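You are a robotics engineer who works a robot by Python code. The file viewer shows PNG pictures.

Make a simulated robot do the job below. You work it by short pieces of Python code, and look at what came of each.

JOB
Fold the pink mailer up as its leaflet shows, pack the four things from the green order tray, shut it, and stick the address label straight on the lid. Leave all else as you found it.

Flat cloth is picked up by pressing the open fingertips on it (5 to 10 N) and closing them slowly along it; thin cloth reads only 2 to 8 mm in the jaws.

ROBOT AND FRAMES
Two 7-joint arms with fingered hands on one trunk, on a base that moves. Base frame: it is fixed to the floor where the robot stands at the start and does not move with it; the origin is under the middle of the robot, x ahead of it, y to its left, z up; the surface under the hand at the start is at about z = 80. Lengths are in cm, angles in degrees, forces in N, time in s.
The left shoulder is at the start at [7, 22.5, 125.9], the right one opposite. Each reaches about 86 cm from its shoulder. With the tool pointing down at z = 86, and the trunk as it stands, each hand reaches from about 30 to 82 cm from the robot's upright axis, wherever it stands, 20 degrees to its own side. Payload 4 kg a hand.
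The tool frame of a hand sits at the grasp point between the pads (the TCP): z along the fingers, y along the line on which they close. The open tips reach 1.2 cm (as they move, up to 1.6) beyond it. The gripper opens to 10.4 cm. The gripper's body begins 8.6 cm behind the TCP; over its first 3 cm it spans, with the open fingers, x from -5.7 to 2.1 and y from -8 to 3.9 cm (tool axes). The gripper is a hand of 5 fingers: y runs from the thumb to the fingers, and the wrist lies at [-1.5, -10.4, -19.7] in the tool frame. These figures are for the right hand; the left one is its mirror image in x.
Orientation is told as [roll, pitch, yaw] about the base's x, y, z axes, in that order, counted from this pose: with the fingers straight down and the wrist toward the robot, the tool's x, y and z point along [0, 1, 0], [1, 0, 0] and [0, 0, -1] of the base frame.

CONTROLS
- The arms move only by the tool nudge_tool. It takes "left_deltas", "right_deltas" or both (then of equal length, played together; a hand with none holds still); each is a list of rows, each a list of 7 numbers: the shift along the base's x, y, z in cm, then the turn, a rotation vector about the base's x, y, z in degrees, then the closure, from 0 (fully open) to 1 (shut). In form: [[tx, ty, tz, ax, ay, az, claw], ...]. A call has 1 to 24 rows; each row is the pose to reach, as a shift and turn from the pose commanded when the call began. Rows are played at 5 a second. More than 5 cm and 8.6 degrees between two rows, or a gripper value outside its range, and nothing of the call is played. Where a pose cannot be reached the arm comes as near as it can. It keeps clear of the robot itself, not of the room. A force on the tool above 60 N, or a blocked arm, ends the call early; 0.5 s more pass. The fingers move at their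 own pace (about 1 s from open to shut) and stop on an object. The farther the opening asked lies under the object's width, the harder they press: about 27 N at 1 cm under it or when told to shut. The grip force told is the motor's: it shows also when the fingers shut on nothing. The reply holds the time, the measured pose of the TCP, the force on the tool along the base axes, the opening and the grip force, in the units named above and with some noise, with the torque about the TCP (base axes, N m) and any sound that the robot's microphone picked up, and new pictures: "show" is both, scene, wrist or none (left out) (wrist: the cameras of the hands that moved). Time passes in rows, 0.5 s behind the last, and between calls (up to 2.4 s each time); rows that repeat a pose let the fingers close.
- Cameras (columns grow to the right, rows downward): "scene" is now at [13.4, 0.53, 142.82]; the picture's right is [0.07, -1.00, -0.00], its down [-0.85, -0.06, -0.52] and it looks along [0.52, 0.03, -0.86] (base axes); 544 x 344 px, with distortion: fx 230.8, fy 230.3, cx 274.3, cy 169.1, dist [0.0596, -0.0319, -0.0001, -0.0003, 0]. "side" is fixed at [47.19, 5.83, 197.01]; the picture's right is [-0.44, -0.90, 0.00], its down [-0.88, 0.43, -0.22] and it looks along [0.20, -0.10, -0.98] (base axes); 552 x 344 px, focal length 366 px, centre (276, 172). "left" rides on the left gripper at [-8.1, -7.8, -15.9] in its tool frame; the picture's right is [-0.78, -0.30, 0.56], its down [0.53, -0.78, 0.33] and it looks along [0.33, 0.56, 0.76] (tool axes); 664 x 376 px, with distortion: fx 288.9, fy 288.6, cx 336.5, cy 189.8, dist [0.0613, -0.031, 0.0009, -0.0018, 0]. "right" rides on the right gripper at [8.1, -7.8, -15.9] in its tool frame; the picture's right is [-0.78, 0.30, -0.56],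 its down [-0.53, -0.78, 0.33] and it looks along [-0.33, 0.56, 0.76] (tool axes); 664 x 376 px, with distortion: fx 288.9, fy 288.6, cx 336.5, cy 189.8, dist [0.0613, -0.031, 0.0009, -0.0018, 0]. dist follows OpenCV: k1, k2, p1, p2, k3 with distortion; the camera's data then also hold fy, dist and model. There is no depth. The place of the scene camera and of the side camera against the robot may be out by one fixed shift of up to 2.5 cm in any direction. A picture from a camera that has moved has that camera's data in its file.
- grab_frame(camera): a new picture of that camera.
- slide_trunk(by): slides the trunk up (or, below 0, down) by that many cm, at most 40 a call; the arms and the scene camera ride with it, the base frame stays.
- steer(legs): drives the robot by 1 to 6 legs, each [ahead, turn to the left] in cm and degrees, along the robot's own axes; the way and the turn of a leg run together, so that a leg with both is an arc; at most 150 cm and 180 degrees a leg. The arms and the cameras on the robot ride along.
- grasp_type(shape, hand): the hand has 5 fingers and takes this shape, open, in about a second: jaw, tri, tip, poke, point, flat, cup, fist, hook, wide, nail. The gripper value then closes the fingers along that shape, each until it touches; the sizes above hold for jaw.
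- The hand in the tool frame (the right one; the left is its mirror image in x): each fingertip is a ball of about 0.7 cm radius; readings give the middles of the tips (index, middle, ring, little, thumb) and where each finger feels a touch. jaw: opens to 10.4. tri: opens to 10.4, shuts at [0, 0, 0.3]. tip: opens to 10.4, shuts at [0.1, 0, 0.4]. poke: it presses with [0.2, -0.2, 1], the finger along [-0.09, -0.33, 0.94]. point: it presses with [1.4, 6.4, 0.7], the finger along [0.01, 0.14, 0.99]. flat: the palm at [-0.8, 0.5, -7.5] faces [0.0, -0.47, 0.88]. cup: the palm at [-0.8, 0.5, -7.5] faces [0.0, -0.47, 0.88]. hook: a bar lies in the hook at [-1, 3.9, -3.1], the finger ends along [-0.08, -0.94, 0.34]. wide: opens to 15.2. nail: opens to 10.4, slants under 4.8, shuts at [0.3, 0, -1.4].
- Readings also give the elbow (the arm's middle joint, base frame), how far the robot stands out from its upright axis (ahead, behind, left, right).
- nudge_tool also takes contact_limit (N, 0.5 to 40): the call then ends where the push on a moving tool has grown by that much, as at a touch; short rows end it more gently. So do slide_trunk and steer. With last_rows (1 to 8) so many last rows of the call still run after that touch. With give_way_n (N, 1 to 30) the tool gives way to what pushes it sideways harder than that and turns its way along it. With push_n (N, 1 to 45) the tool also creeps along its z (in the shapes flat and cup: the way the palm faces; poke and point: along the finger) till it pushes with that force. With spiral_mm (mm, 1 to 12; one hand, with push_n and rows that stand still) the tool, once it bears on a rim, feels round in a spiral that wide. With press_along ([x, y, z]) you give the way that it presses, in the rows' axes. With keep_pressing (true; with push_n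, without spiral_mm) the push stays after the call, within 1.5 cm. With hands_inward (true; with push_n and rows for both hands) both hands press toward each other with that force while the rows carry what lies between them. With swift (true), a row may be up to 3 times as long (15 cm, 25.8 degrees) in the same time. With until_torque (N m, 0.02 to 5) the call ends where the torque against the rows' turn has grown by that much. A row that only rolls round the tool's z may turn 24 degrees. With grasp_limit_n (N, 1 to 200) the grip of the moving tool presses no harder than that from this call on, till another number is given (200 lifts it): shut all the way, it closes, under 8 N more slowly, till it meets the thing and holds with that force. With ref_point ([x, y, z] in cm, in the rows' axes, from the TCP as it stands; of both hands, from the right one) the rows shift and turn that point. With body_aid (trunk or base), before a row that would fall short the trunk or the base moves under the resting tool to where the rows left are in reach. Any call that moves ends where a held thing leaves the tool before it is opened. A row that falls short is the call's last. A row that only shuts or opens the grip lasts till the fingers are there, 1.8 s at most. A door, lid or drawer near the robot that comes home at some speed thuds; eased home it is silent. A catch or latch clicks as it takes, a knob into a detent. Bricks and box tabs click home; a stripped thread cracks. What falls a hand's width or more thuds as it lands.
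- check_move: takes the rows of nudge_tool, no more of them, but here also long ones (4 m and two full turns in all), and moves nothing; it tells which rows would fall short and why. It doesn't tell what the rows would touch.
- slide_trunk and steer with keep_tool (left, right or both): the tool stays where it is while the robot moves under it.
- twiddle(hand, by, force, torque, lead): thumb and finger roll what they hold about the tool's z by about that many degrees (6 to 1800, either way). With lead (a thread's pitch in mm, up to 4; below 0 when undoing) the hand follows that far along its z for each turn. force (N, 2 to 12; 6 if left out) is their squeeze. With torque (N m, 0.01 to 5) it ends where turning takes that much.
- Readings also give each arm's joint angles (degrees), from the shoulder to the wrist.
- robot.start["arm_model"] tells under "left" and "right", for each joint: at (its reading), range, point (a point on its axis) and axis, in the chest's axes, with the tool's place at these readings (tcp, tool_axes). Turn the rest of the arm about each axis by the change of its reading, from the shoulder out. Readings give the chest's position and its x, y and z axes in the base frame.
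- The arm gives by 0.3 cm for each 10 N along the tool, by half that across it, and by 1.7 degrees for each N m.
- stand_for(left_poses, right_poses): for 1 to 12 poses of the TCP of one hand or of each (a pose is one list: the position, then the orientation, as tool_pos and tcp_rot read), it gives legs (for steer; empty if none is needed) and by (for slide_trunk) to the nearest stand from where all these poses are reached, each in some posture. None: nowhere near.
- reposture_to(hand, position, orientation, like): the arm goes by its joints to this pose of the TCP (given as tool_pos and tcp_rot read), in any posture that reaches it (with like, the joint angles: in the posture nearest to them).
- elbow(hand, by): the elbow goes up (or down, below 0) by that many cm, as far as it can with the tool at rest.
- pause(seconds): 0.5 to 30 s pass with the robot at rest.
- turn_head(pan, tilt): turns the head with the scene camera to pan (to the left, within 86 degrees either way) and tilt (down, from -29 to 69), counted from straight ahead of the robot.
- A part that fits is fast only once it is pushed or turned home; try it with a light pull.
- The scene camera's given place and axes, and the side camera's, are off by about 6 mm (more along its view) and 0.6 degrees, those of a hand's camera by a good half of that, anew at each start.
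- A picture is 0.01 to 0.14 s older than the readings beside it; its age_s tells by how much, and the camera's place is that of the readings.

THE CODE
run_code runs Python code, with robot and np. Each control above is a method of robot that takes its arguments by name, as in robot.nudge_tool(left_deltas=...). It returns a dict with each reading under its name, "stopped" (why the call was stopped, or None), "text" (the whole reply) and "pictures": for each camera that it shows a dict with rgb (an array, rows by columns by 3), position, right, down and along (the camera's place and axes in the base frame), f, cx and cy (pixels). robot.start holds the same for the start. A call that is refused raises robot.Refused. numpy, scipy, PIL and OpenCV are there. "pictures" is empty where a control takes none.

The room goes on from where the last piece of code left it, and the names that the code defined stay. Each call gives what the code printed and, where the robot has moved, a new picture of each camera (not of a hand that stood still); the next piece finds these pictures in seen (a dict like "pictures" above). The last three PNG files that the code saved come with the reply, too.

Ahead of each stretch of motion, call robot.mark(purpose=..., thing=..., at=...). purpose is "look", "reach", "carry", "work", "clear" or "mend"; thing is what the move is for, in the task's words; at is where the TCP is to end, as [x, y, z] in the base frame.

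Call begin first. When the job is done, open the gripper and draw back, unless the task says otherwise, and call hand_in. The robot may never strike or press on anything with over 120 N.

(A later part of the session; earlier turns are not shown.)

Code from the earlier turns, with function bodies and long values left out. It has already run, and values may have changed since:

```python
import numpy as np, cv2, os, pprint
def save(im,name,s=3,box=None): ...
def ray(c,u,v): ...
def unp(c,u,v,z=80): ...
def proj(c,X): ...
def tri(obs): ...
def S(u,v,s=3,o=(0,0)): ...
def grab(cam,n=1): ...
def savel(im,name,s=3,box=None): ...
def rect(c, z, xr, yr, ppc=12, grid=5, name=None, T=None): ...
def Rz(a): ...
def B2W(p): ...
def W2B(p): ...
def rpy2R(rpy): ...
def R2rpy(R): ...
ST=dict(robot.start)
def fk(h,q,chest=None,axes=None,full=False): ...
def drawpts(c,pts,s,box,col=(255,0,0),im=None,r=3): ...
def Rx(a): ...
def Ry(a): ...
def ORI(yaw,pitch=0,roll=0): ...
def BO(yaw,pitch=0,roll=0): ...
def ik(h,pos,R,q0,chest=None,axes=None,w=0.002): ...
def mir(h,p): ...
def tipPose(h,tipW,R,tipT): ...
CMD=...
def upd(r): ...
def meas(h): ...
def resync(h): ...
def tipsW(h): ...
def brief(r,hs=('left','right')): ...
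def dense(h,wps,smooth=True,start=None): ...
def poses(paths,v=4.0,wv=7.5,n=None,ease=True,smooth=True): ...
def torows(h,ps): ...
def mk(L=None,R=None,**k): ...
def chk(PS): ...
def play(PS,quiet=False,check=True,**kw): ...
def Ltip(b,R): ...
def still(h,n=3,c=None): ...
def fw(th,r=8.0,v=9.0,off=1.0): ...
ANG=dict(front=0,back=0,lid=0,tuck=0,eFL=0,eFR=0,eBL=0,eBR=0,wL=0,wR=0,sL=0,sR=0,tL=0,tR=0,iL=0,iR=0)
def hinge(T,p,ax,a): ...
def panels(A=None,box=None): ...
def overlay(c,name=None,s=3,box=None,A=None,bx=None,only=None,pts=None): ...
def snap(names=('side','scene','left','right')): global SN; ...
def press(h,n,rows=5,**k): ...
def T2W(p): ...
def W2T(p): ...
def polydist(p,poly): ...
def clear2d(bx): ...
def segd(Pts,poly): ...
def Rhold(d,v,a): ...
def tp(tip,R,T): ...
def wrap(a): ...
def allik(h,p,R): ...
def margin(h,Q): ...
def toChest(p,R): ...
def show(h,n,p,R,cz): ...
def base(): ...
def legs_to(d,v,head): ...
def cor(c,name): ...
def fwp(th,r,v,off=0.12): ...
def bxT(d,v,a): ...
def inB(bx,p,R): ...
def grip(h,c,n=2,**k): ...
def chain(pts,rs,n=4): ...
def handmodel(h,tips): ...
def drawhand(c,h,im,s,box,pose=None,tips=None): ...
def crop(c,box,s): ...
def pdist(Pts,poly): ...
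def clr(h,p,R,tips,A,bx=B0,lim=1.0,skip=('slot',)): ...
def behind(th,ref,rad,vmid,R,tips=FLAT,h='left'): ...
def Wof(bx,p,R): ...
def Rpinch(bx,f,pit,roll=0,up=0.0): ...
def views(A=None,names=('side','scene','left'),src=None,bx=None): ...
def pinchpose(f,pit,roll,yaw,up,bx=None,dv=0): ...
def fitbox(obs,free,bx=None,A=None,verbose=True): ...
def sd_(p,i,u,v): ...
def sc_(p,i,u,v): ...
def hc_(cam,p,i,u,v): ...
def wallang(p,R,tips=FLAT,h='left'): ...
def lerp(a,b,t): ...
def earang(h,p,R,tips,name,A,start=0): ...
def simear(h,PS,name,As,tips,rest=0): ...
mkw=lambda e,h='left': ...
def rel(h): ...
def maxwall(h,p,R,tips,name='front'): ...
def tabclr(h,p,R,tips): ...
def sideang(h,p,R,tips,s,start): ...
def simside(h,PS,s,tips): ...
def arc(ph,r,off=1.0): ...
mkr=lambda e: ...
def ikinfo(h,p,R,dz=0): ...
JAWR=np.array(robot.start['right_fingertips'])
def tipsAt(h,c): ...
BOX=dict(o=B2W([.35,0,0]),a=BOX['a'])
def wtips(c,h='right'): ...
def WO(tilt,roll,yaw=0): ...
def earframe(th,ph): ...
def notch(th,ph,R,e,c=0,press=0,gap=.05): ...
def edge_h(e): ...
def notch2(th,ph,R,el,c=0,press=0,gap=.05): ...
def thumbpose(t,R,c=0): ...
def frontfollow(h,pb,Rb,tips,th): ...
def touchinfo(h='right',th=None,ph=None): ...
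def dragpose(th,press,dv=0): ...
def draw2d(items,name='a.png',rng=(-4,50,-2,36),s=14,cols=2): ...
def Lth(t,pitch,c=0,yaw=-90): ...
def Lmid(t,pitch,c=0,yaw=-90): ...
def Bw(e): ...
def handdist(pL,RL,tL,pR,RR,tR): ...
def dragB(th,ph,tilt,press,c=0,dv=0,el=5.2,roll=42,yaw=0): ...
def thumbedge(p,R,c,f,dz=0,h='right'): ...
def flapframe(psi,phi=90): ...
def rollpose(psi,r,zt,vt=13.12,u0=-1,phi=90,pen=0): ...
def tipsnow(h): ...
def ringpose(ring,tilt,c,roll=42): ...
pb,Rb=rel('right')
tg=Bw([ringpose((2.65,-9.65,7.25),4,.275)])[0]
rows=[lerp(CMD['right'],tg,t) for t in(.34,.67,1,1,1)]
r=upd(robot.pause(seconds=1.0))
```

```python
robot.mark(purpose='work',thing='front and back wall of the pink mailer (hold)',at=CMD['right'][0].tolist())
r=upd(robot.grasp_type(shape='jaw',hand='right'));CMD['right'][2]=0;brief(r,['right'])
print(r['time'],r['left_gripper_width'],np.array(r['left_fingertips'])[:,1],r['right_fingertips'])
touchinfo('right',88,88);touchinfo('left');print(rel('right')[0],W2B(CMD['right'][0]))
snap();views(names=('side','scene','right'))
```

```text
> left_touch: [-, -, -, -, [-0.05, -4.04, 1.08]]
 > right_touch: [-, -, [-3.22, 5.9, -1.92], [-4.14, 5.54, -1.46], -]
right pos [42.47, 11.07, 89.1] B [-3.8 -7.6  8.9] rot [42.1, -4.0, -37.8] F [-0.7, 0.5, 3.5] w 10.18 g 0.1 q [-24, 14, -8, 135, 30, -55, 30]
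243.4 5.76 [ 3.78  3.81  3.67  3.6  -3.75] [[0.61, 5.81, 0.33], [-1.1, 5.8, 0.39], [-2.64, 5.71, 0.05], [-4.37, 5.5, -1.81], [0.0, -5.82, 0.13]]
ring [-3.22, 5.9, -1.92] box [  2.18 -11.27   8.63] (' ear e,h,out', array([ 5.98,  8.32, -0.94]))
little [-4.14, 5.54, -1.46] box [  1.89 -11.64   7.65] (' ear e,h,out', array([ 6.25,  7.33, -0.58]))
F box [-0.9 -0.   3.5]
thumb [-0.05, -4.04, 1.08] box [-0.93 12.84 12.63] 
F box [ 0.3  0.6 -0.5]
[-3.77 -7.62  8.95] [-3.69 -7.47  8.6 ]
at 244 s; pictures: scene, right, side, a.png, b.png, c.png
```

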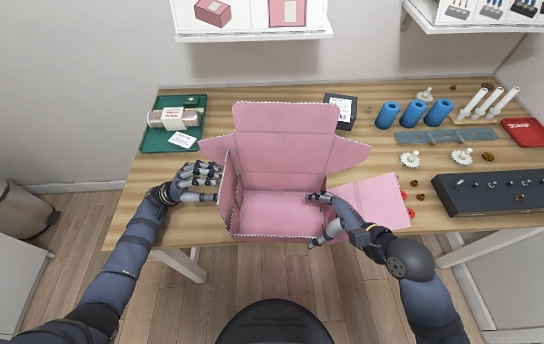

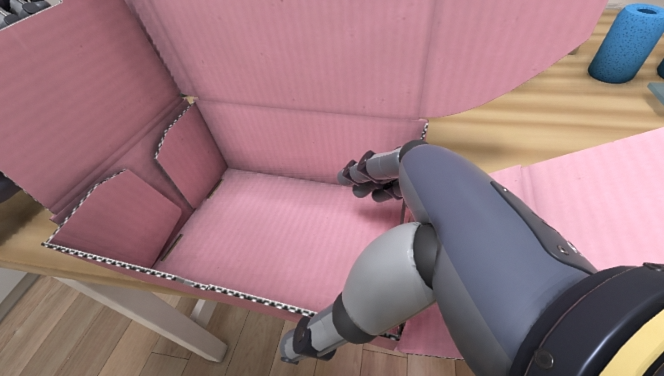

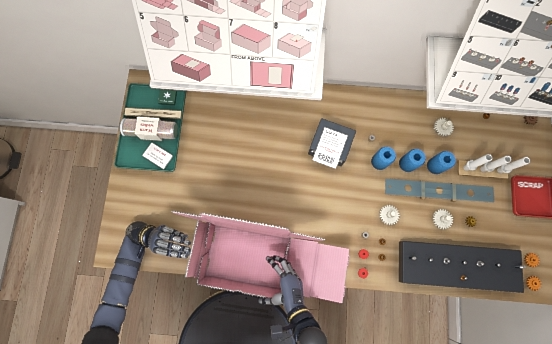

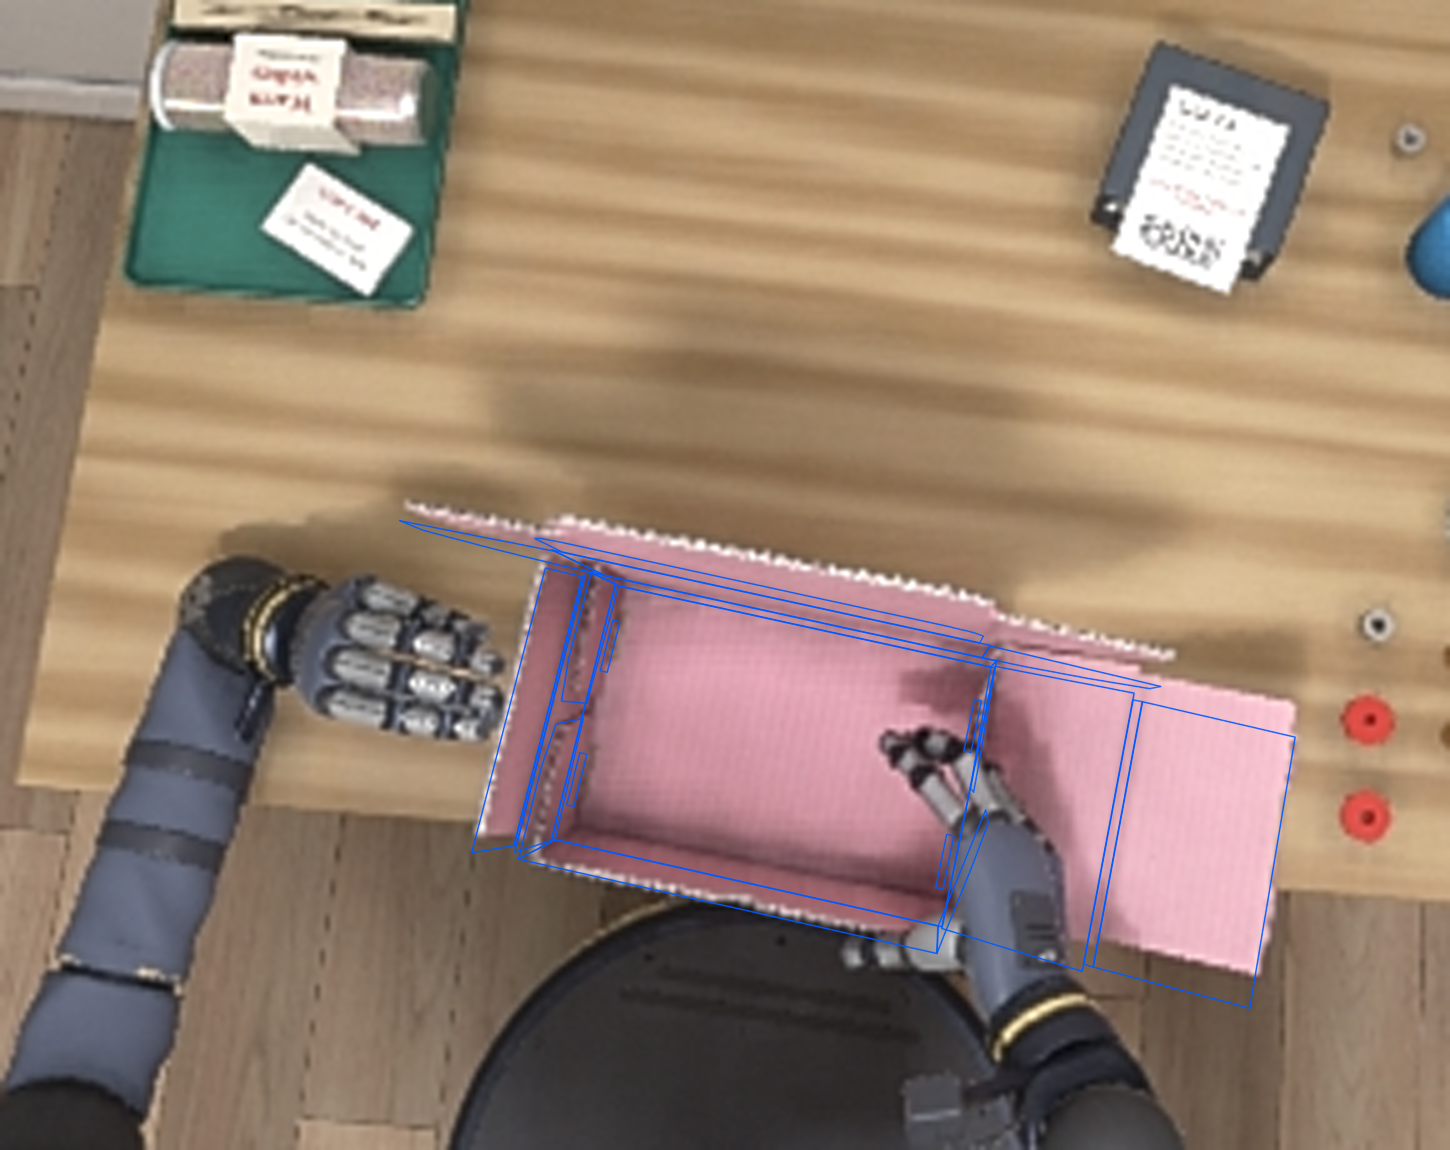

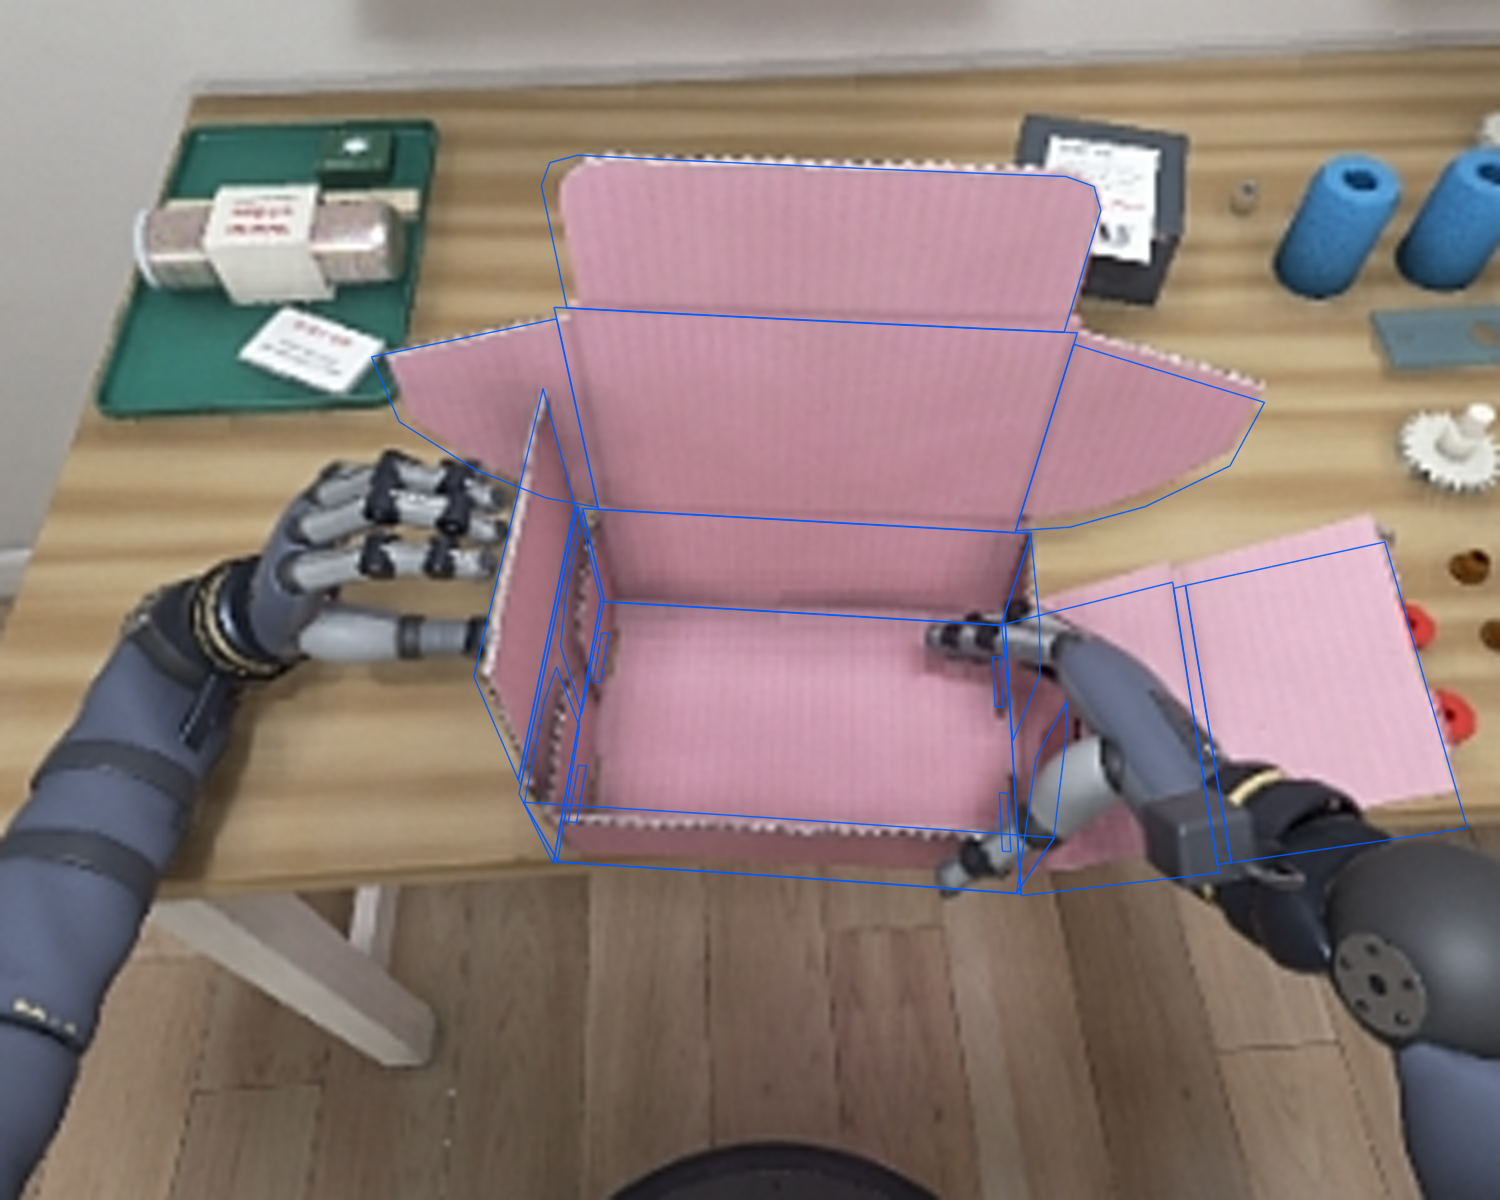

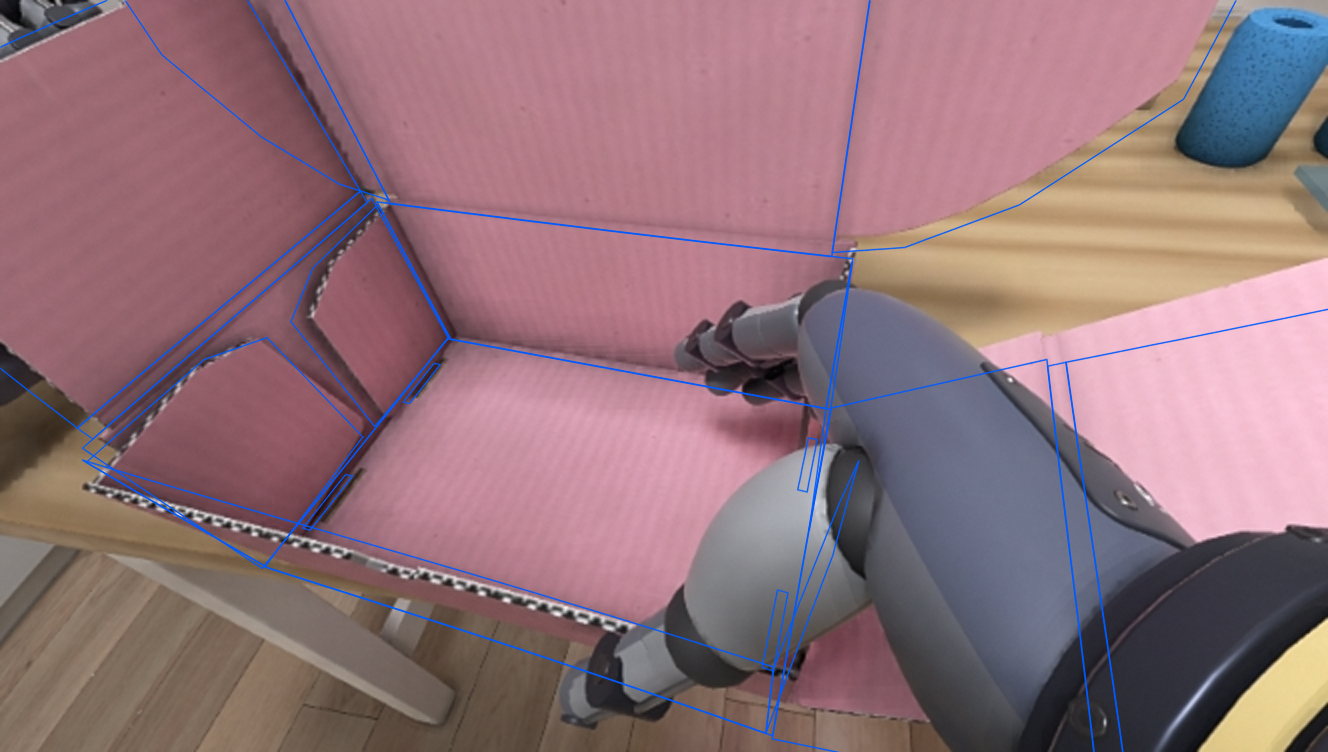

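```python
obs=[sd_('iL',1,480,834),sd_('iL',2,542,558),sd_('iR',2,1295,705),sd_('iR',1,1257,974),sd_('wL',4,405,504),sd_('wR',4,1175,654),sd_('front',2,536,860),sd_('sR',2,1140,664),
 sc_('iL',1,486,669),sc_('iL',2,543,392),sc_('iR',2,1371,510),sc_('iR',1,1453,785),sc_('wL',4,390,352),sc_('wR',4,1266,382),sc_('front',2,545,810),
 hc_('right','eBL',1,377,413),hc_('right','eFL',1,365,418),hc_('right','eFL',2,258,340),hc_('right','front',2,90,485),hc_('right','front',3,787,674),hc_('right','floor',2,452,338),hc_('right','back',2,382,200),hc_('right','back',3,852,248),hc_('right','slotLf','c',343,493),hc_('right','sR',2,1040,331)]
b3,a3=fitbox(obs,['x','y','z','a','roll','pit','back','front','sL','sR','eBL','eFL'])
b2,a2=fitbox(obs,['x','y','a','back','front','sL','sR','eBL','eFL'])
BOX.update(o=b2['o'],a=b2['a']);ANG.update({k:round(float(a2[k]),1) for k in('back','front','sL','sR','eBL','eFL')})
touchinfo('left');touchinfo('right',ANG['back'],90)
for h in('left','right'): print(h,np.array([W2B(x) for x in tipsnow(h)]).round(1).tolist(),rel(h)[0],W2B(CMD[h][0]))
pb,Rb=rel('right');print(R2rpy(Rb),np.round(thumbedge(pb,Rb,.316,ANG['front']),2))
print(clr('right',pb,Rb,JAWR,{'eBR':95,'eFR':80},lim=2))
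views(names=('left','right'))
```

```text
T [  6.53 -46.76  -0.24] yaw-TA -6.0 {'roll': np.float64(0.7), 'pit': np.float64(-0.4)} {'back': np.float64(88.9), 'front': np.float64(81.5), 'sL': np.float64(88.5), 'sR': np.float64(38.3), 'eBL': np.float64(82.5), 'eFL': np.float64(87.0)} res [0.4 0.2 0.1 0.  0.4 0.2 0.6 0.3 0.1 0.5 0.1 0.2 0.4 0.3 0.4 0.2 0.3 0.2 0.3 0.4 0.4 0.5 0.3 0.2 0.2]
T [  6.35 -46.81   0.15] yaw-TA -6.1 {} {'back': np.float64(89.2), 'front': np.float64(81.9), 'sL': np.float64(89.1), 'sR': np.float64(38.2), 'eBL': np.float64(83.8), 'eFL': np.float64(88.5)} res [0.4 0.2 0.  0.2 0.4 0.3 0.7 0.3 0.2 0.6 0.3 0.5 0.6 0.4 0.4 0.2 0.3 0.3 0.4 0.4 0.4 0.4 0.5 0.  0.2]
thumb [-0.05, -4.04, 1.08] box [-1.45 13.28 12.63] 
F box [ 0.3  0.6 -0.5]
ring [-3.22, 5.9, -1.92] box [  1.   -10.9    8.63] (' ear e,h,out', array([ 7.02,  8.43, -1.1 ]))
little [-4.14, 5.54, -1.46] box [  0.7  -11.27   7.65] (' ear e,h,out', array([ 7.3 ,  7.45, -0.73]))
F box [-0.9 -0.   3.5]
left [[-2.1, 14.3, 20.4], [-0.3, 14.2, 20.5], [1.5, 14.5, 20.3], [2.8, 15.5, 20.2], [-1.3, 14.0, 12.9]] [-1.35 14.54 16.62] [-1.59 14.46 16.45]
right [[0.9, -6.6, 9.5], [1.0, -7.8, 8.3], [0.9, -9.1, 7.5], [0.6, -11.7, 7.8], [-10.6, -6.9, 8.4]] [-4.85 -7.09  8.95] [-4.77 -6.95  8.6 ]
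[42.1 -4.  -1.3] [ 2.03  0.01 16.38]
{'front': (-0.2, 'thumb'), 'eFR': (0.8, 'little'), 'eBR': (-0.7, 'little')}
at 244 s; pictures: a.png, b.png
```

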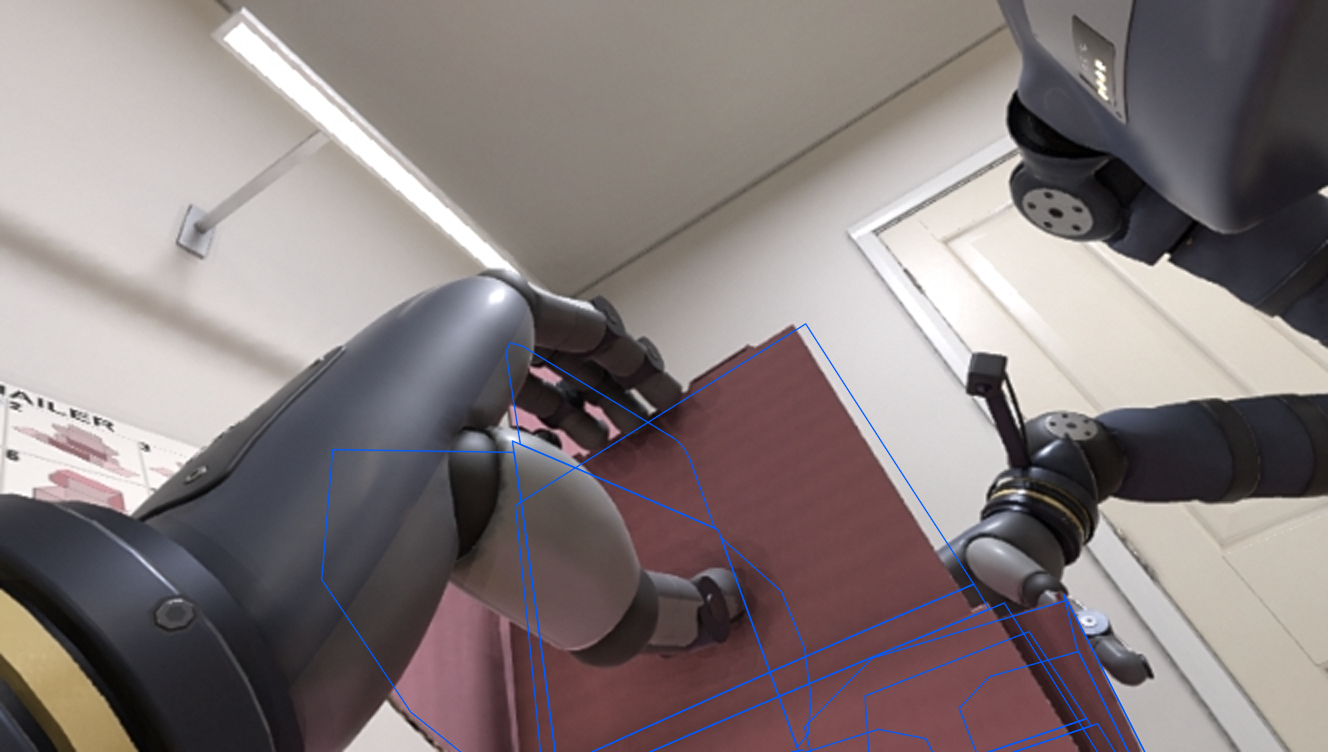

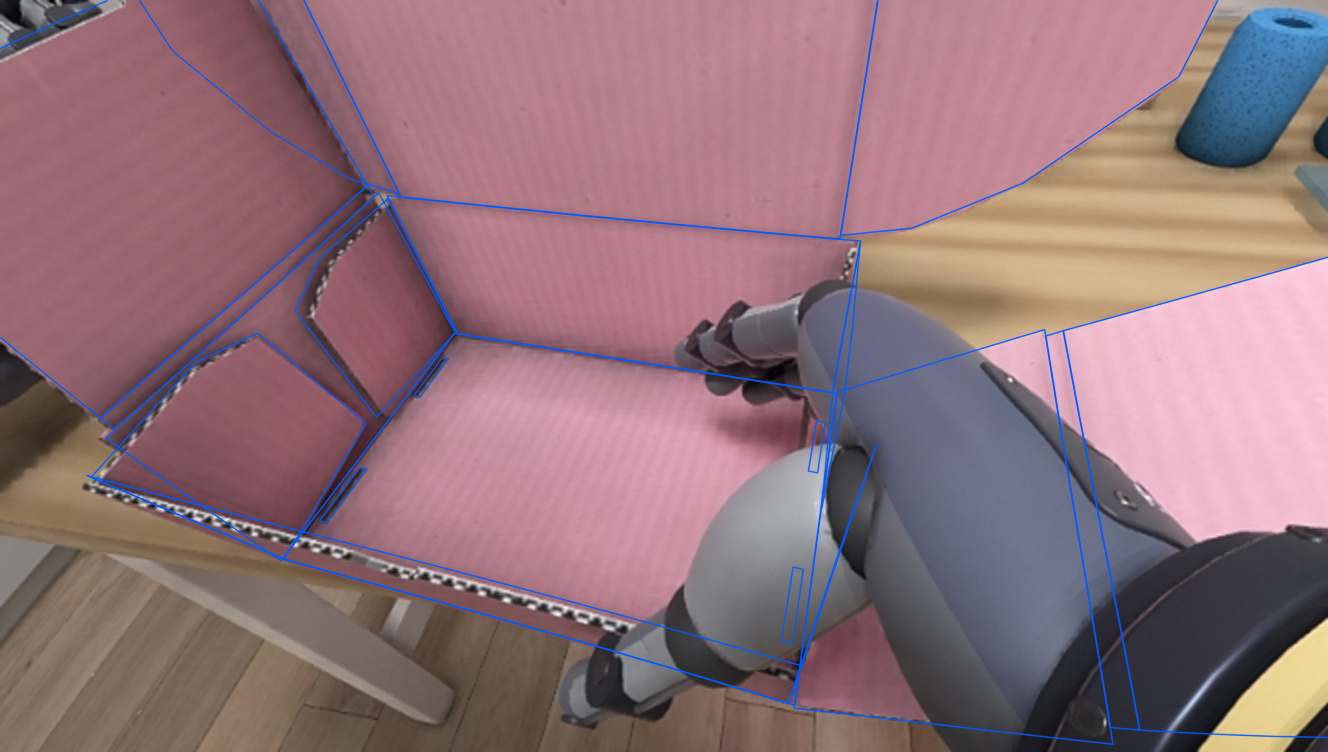

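```python
resync('right');CMD['right'][0]=CMD['right'][0]-[0,0,.08]
pb,Rb=W2B(CMD['right'][0]),Rz(-BOX['a'])@CMD['right'][1]
k=np.array([-3.22,5.9,-1.92]);kc=pb+Rb@k
Rn=Ry(-4)@Rb;pn=kc+[.45,-.1,-.15]-Rn@k
print(pn,np.round(thumbedge(pn,Rn,.316,86),2),clr('right',pn,Rn,JAWR,{'eBR':95,'eFR':80,'front':86,'back':86.5},lim=2))
tg=Bw([(pn,Rn,0)])[0]
robot.mark(purpose='work',thing='front and back wall of the pink mailer (hold)',at=tg[0].tolist())
r=play({'right':[lerp(CMD['right'],tg,t) for t in(.35,.75,1)]})
touchinfo('right',86.5,92);touchinfo('left');print(ST['right_fingertips'])
ANG.update(front=86,back=86.5,eBL=88)
snap();views(names=('side','scene','right'))
```

```text
[-4.41 -7.19  8.31] [ 3.11  0.11 12.38] {'front': (-0.3, 'thumb'), 'eFR': (0.7, 'little'), 'eBR': (-0.7, 'ring')}
3 rows: every row is in reach
 > left_touch: [-, -, -, -, [0.63, -4.07, 1.13]]
 > right_touch: [-, -, [-3.42, 5.98, -2.06], [-4.1, 5.81, -1.71], [0.12, -4.25, -2.81]]
 > right joints allow a turn about the tool's z of: [30.0, -30.0]
right pos [42.89, 10.85, 88.68] B [-4.4 -7.   8.5] rot [42.3, -7.9, -38.0] F [-1.9, 1.5, 4.6] w 9.65 g 0.0 q [-26, 15, -8, 134, 31, -48, 27]
ring [-3.42, 5.98, -2.06] box [  1.54 -11.09   8.58] (' ear e,h,out', array([ 6.89,  8.08, -0.67]))
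little [-4.1, 5.81, -1.71] box [  1.47 -11.36   7.85] (' ear e,h,out', array([ 6.91,  7.34, -0.4 ]))
thumb [0.12, -4.25, -2.81] box [-8.93 -8.7  10.08] (' ear e,h,out', array([17.52,  8.94, -2.69]))
F box [-2.4  0.1  4.6]
thumb [0.63, -4.07, 1.13] box [-0.77 13.21 12.61] 
F box [ 0.  -0.2 -0.1]
[[0.61, 5.81, 0.33], [-1.16, 5.93, 0.35], [-2.73, 5.91, 0.1], [-4.29, 5.76, -1.91], [0.08, -6.1, 0.06]]
at 246 s; pictures: scene, right, side, a.png, b.png, c.png
```

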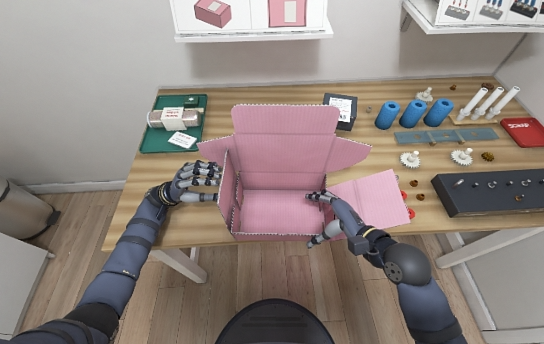

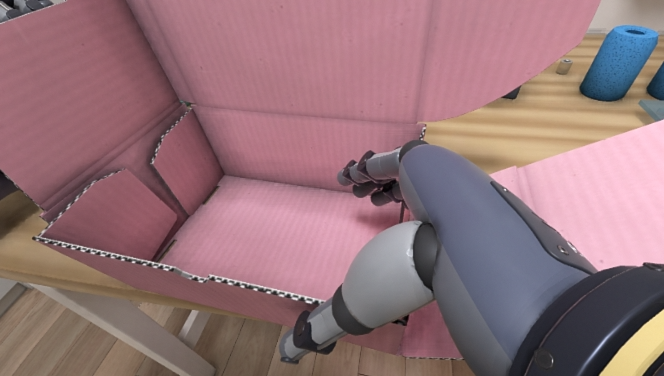

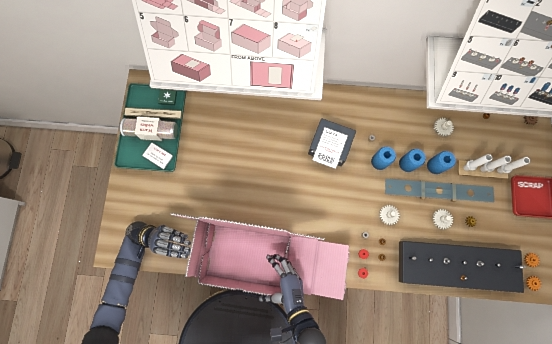

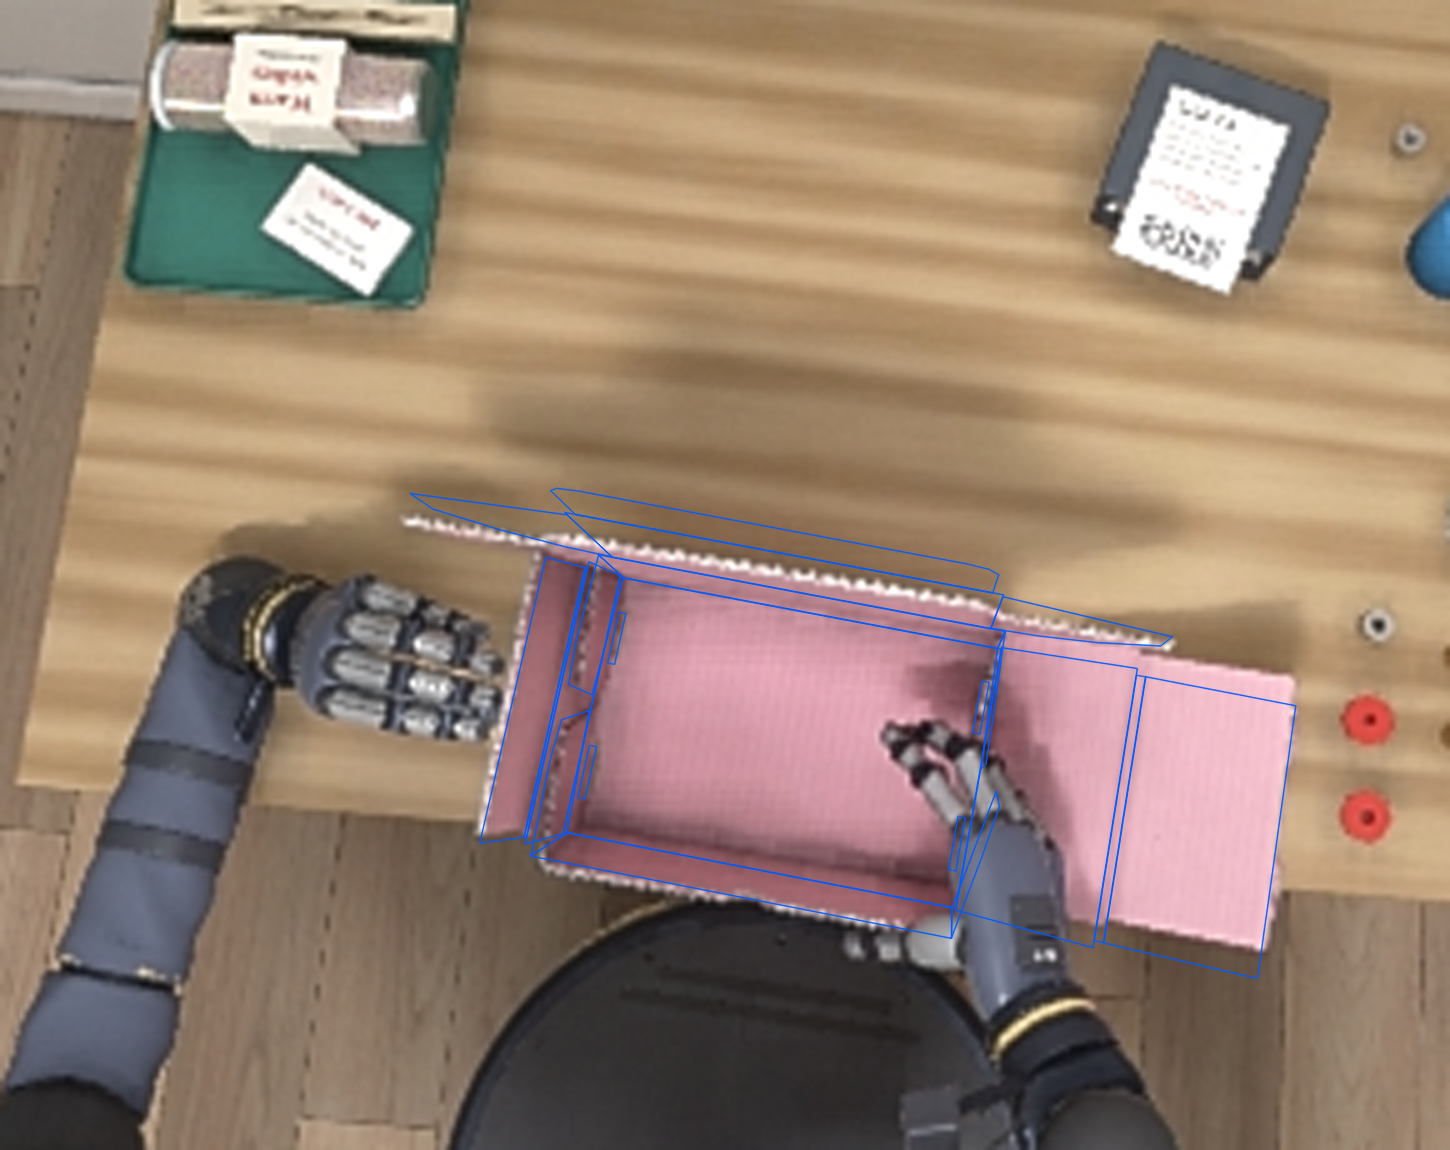

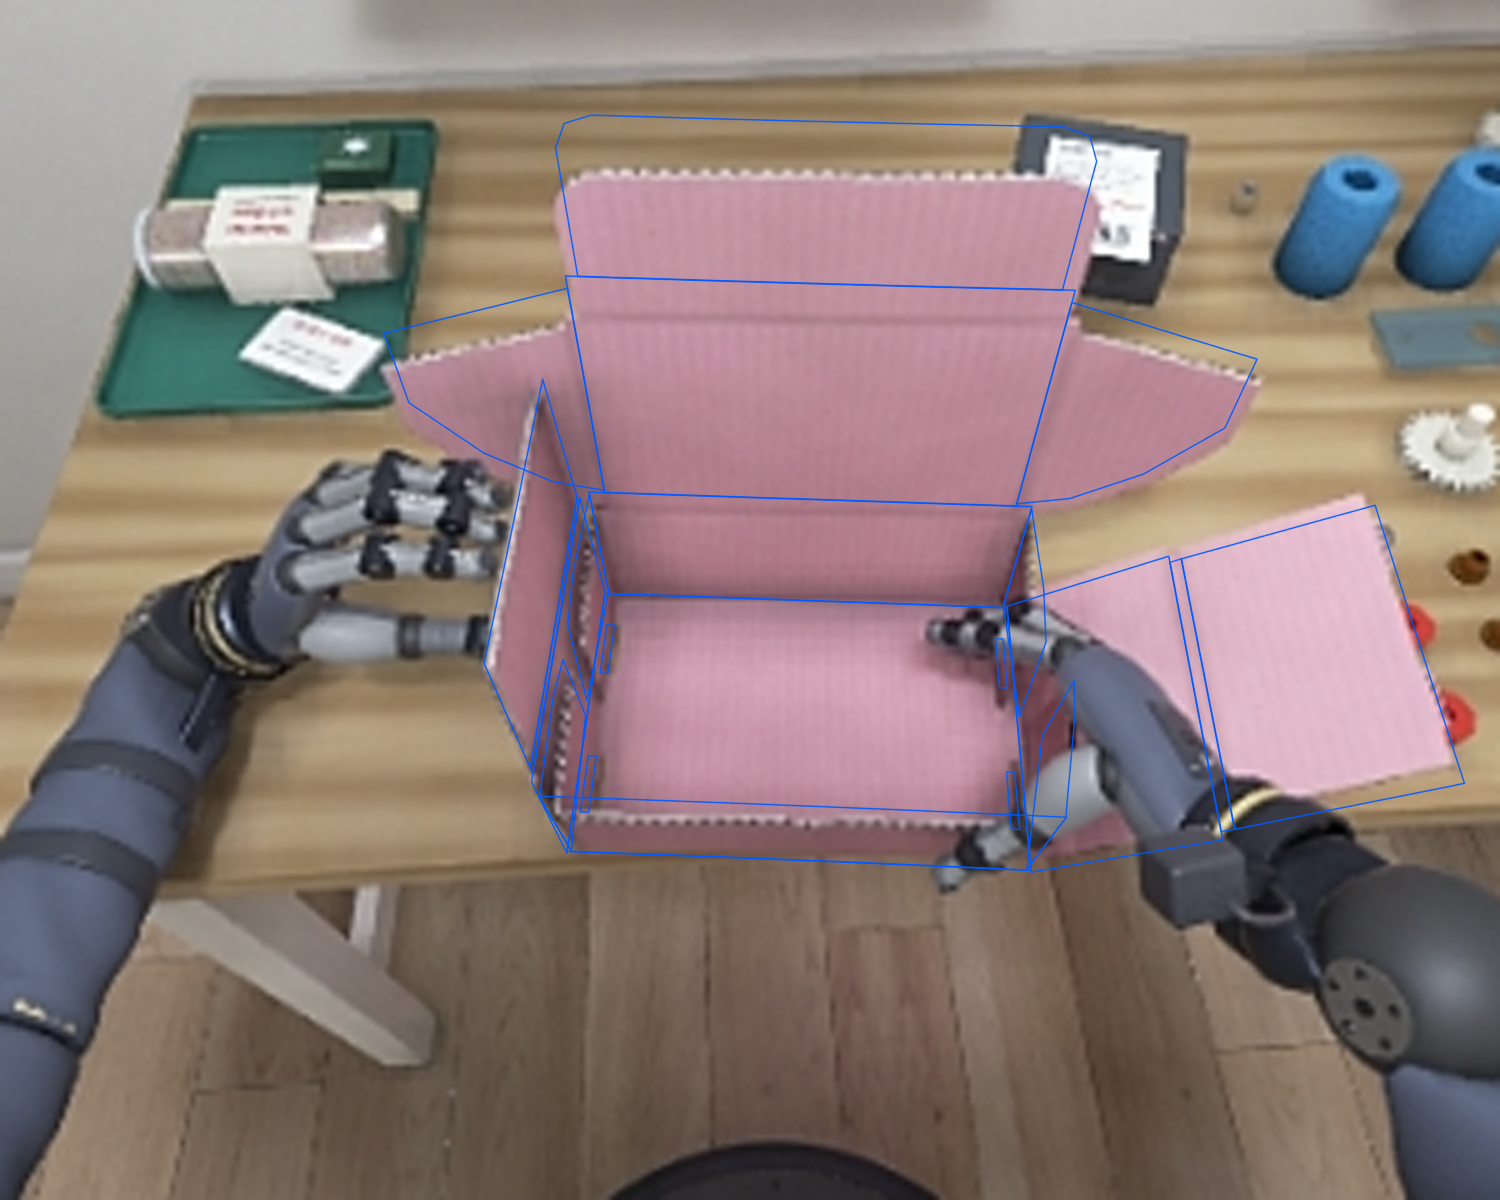

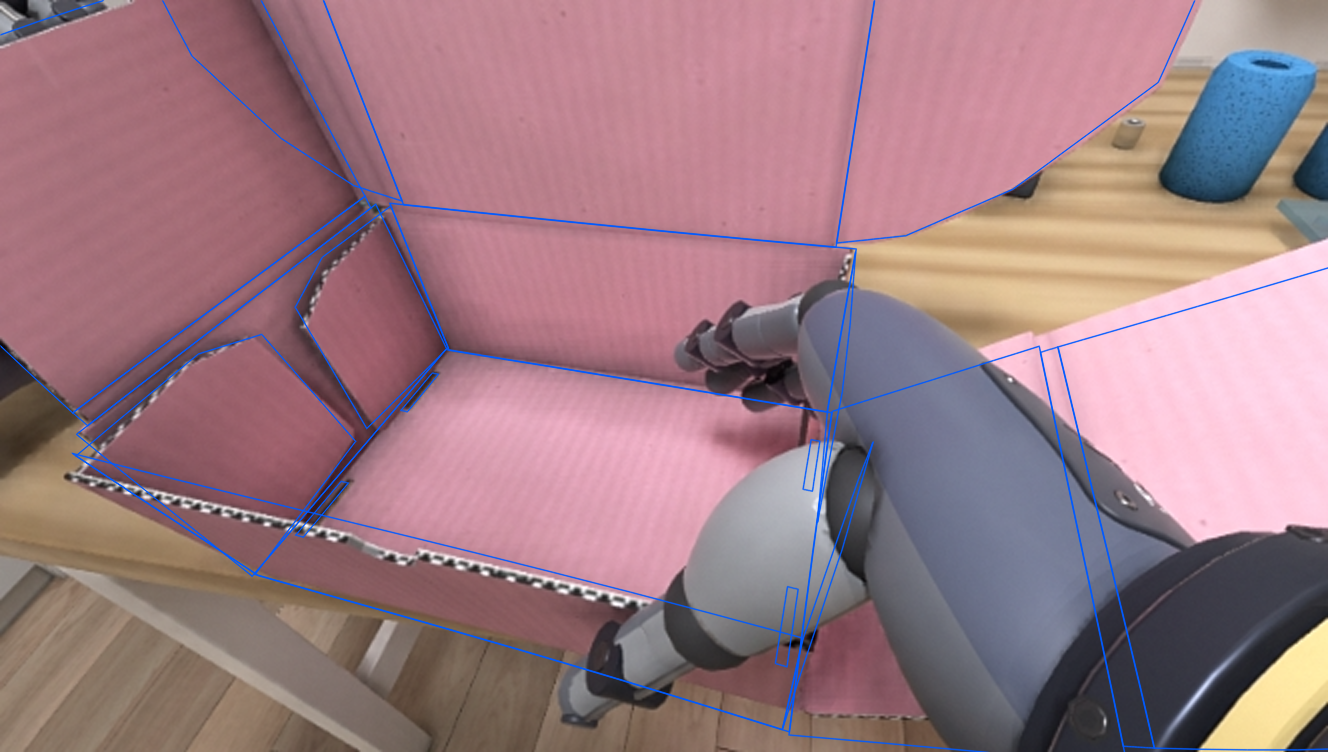

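```python
obs=[sd_('iL',1,480,833),sd_('iL',2,537,553),sd_('iR',2,1294,677),sd_('iR',1,1262,950),sd_('wL',4,403,519),sd_('wR',4,1175,644),sd_('front',2,543,865),sd_('sR',2,1140,648),
 sc_('iL',1,490,664),sc_('iL',2,536,394),sc_('iR',2,1362,488),sc_('iR',1,1450,757),sc_('wL',4,385,364),sc_('wR',4,1260,377),sc_('front',2,557,810),
 hc_('right','eBL',1,364,428),hc_('right','eFL',1,353,430),hc_('right','eFL',2,250,340),hc_('right','front',2,72,475),hc_('right','front',3,808,643),hc_('right','floor',2,445,350),hc_('right','back',2,376,211),hc_('right','back',3,849,250),hc_('right','slotLf','c',325,505),hc_('right','sR',2,1031,332)]
b2,a2=fitbox(obs,['x','y','a','back','front','sL','sR','eBL','eFL'])
BOX.update(o=b2['o'],a=b2['a']);ANG.update({k:round(float(a2[k]),1) for k in('back','front','sL','sR','eBL','eFL')})
touchinfo('left');touchinfo('right',ANG['back'],90)
print(np.array([W2B(x) for x in tipsnow('left')]).round(1).tolist())
DV=np.array([0,.55,0])
def RP(psi,r,zt,vt=13.3,u0=-.8):
    (p,R,c),pt=rollpose(psi,r,zt,vt,u0);return (p+DV,R,c)
W=[RP(0,8.7,12.1,13.45),RP(6,8.4,11.2,13.4),RP(13,8.2,10.2),RP(22,8.2,9.2),RP(34,8.2,8.3),RP(47,8.2,7.55)]
for p,R,c in W: print(p.round(1),round(c,3),round(90-np.degrees(np.arccos(-R[2,2]))),(wtips(c,'left')@R.T+p)[[1,4]].round(1).tolist())
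```

```text
T [  6.82 -47.02   0.15] yaw-TA -4.5 {} {'back': np.float64(90.8), 'front': np.float64(81.8), 'sL': np.float64(88.2), 'sR': np.float64(39.0), 'eBL': np.float64(82.1), 'eFL': np.float64(88.4)} res [0.4 0.1 0.2 0.3 0.3 0.3 0.5 0.2 0.2 0.8 0.4 0.5 0.6 0.5 0.5 0.2 0.2 0.3 0.3 0.3 0.2 0.3 0.3 0.2 0.2]
thumb [0.63, -4.07, 1.13] box [-0.88 13.39 12.61] 
F box [ 0.  -0.2 -0.1]
ring [-3.42, 5.98, -2.06] box [  0.75 -10.96   8.58] (' ear e,h,out', array([ 7.03,  8.58, -1.04]))
little [-4.1, 5.81, -1.71] box [  0.66 -11.23   7.85] (' ear e,h,out', array([ 7.13,  7.85, -0.77]))
thumb [0.12, -4.25, -2.81] box [-9.66 -8.28 10.08] (' ear e,h,out', array([17.42, 10.23, -3.72]))
F box [-2.4  0.1  4.6]
[[-2.1, 14.5, 20.4], [-0.3, 14.4, 20.5], [1.4, 14.7, 20.3], [2.9, 15.7, 20.3], [-1.3, 14.4, 12.8]]
[-0.9 14.1 15.9] 0.568 1 [[0.2, 13.7, 19.7], [-0.8, 14.0, 12.1]]
[-0.8 13.6 15.3] 0.525 7 [[0.2, 12.7, 19.4], [-0.8, 14.0, 11.2]]
[-0.8 13.1 14.7] 0.471 12 [[0.2, 11.7, 19.2], [-0.8, 13.8, 10.2]]
[-0.8 12.4 14.1] 0.406 19 [[0.2, 10.4, 18.9], [-0.8, 13.8, 9.2]]
[-0.8 11.6 13.4] 0.352 26 [[0.3, 8.7, 18.3], [-0.8, 13.8, 8.3]]
[-0.8 10.7 12.5] 0.32 34 [[0.3, 7.1, 17.2], [-0.8, 13.8, 7.6]]
at 246 s; pictures: none, as the robot has not moved
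```

```python
W[-1]=(W[-1][0],W[-1][1],.316)
WL=Bw(W)
PS=mk(L=WL,v=1.2,wv=4.2)
robot.mark(purpose='work',thing='left inner flap of the pink mailer',at=WL[-1][0].tolist())
r=play(PS)
touchinfo('left');touchinfo('right',90,90);print(ST['left_fingertips'])
if not r['stopped']:
    r=upd(robot.grasp_type(shape='jaw',hand='left'));CMD['left'][2]=0;brief(r,['left','right'])
    touchinfo('left');print(ST['left_fingertips'])
ANG.update(sL=88,tL=23,iL=23,eBL=89)
snap();views(names=('side','scene','right'))
```

```text
11 rows: every row is in reach
 > left_touch: [-, [1.01, 6.53, 1.0], -, -, -]
 > right_touch: [-, -, [-3.46, 6.01, -2.0], [-4.11, 6.07, -1.66], -]
 > left joints allow a turn about the tool's z of: [110.0, -60.0]
left pos [56.32, 22.57, 93.08] B [-0.7 10.6 12.9] rot [-0.2, -56.1, -125.1] F [0.2, 1.5, 1.4] w 10.53 g 0.1 q [9, 29, -16, 92, 123, -76, -88]
middle [1.01, 6.53, 1.0] box [ 0.24  6.09 17.79] 
F box [-0.7  1.3  1.4]
ring [-3.46, 6.01, -2.0] box [  0.84 -10.98   8.56] (' ear e,h,out', array([ 7.06,  8.46, -1.02]))
little [-4.11, 6.07, -1.66] box [  0.98 -11.24   7.88] (' ear e,h,out', array([ 6.92,  7.78, -0.76]))
F box [-0.2 -0.5  5.3]
[[-0.59, 5.86, 0.19], [1.1, 6.25, 0.27], [2.74, 5.89, 0.0], [4.29, 5.59, -1.8], [-0.04, -6.02, 0.14]]
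 > left_touch: [-, [0.95, 6.4, 1.07], -, -, -]
 > right_touch: [-, -, [-3.38, 6.16, -2.0], [-4.21, 6.01, -1.76], -]
left pos [56.35, 22.55, 93.08] B [-0.7 10.6 12.9] rot [0.0, -56.3, -125.2] F [1.2, 0.2, 1.0] w 9.89 g 0.1 q [9, 29, -16, 92, 123, -76, -88]
right pos [42.96, 10.72, 88.52] B [-4.9 -6.8  8.4] rot [42.2, -8.2, -38.0] F [-0.3, 0.4, 4.1] w 9.63 g 0.0 q [-26, 15, -8, 133, 31, -48, 27]
middle [0.95, 6.4, 1.07] box [ 0.22  6.12 17.66] 
F box [0.9 0.9 1. ]
[[-0.6, 5.82, 0.29], [1.11, 5.99, 0.39], [2.74, 5.89, 0.0], [4.29, 5.59, -1.8], [-0.04, -6.02, 0.14]]
at 250 s; pictures: scene, right, left, side, a.png, b.png, c.png
```

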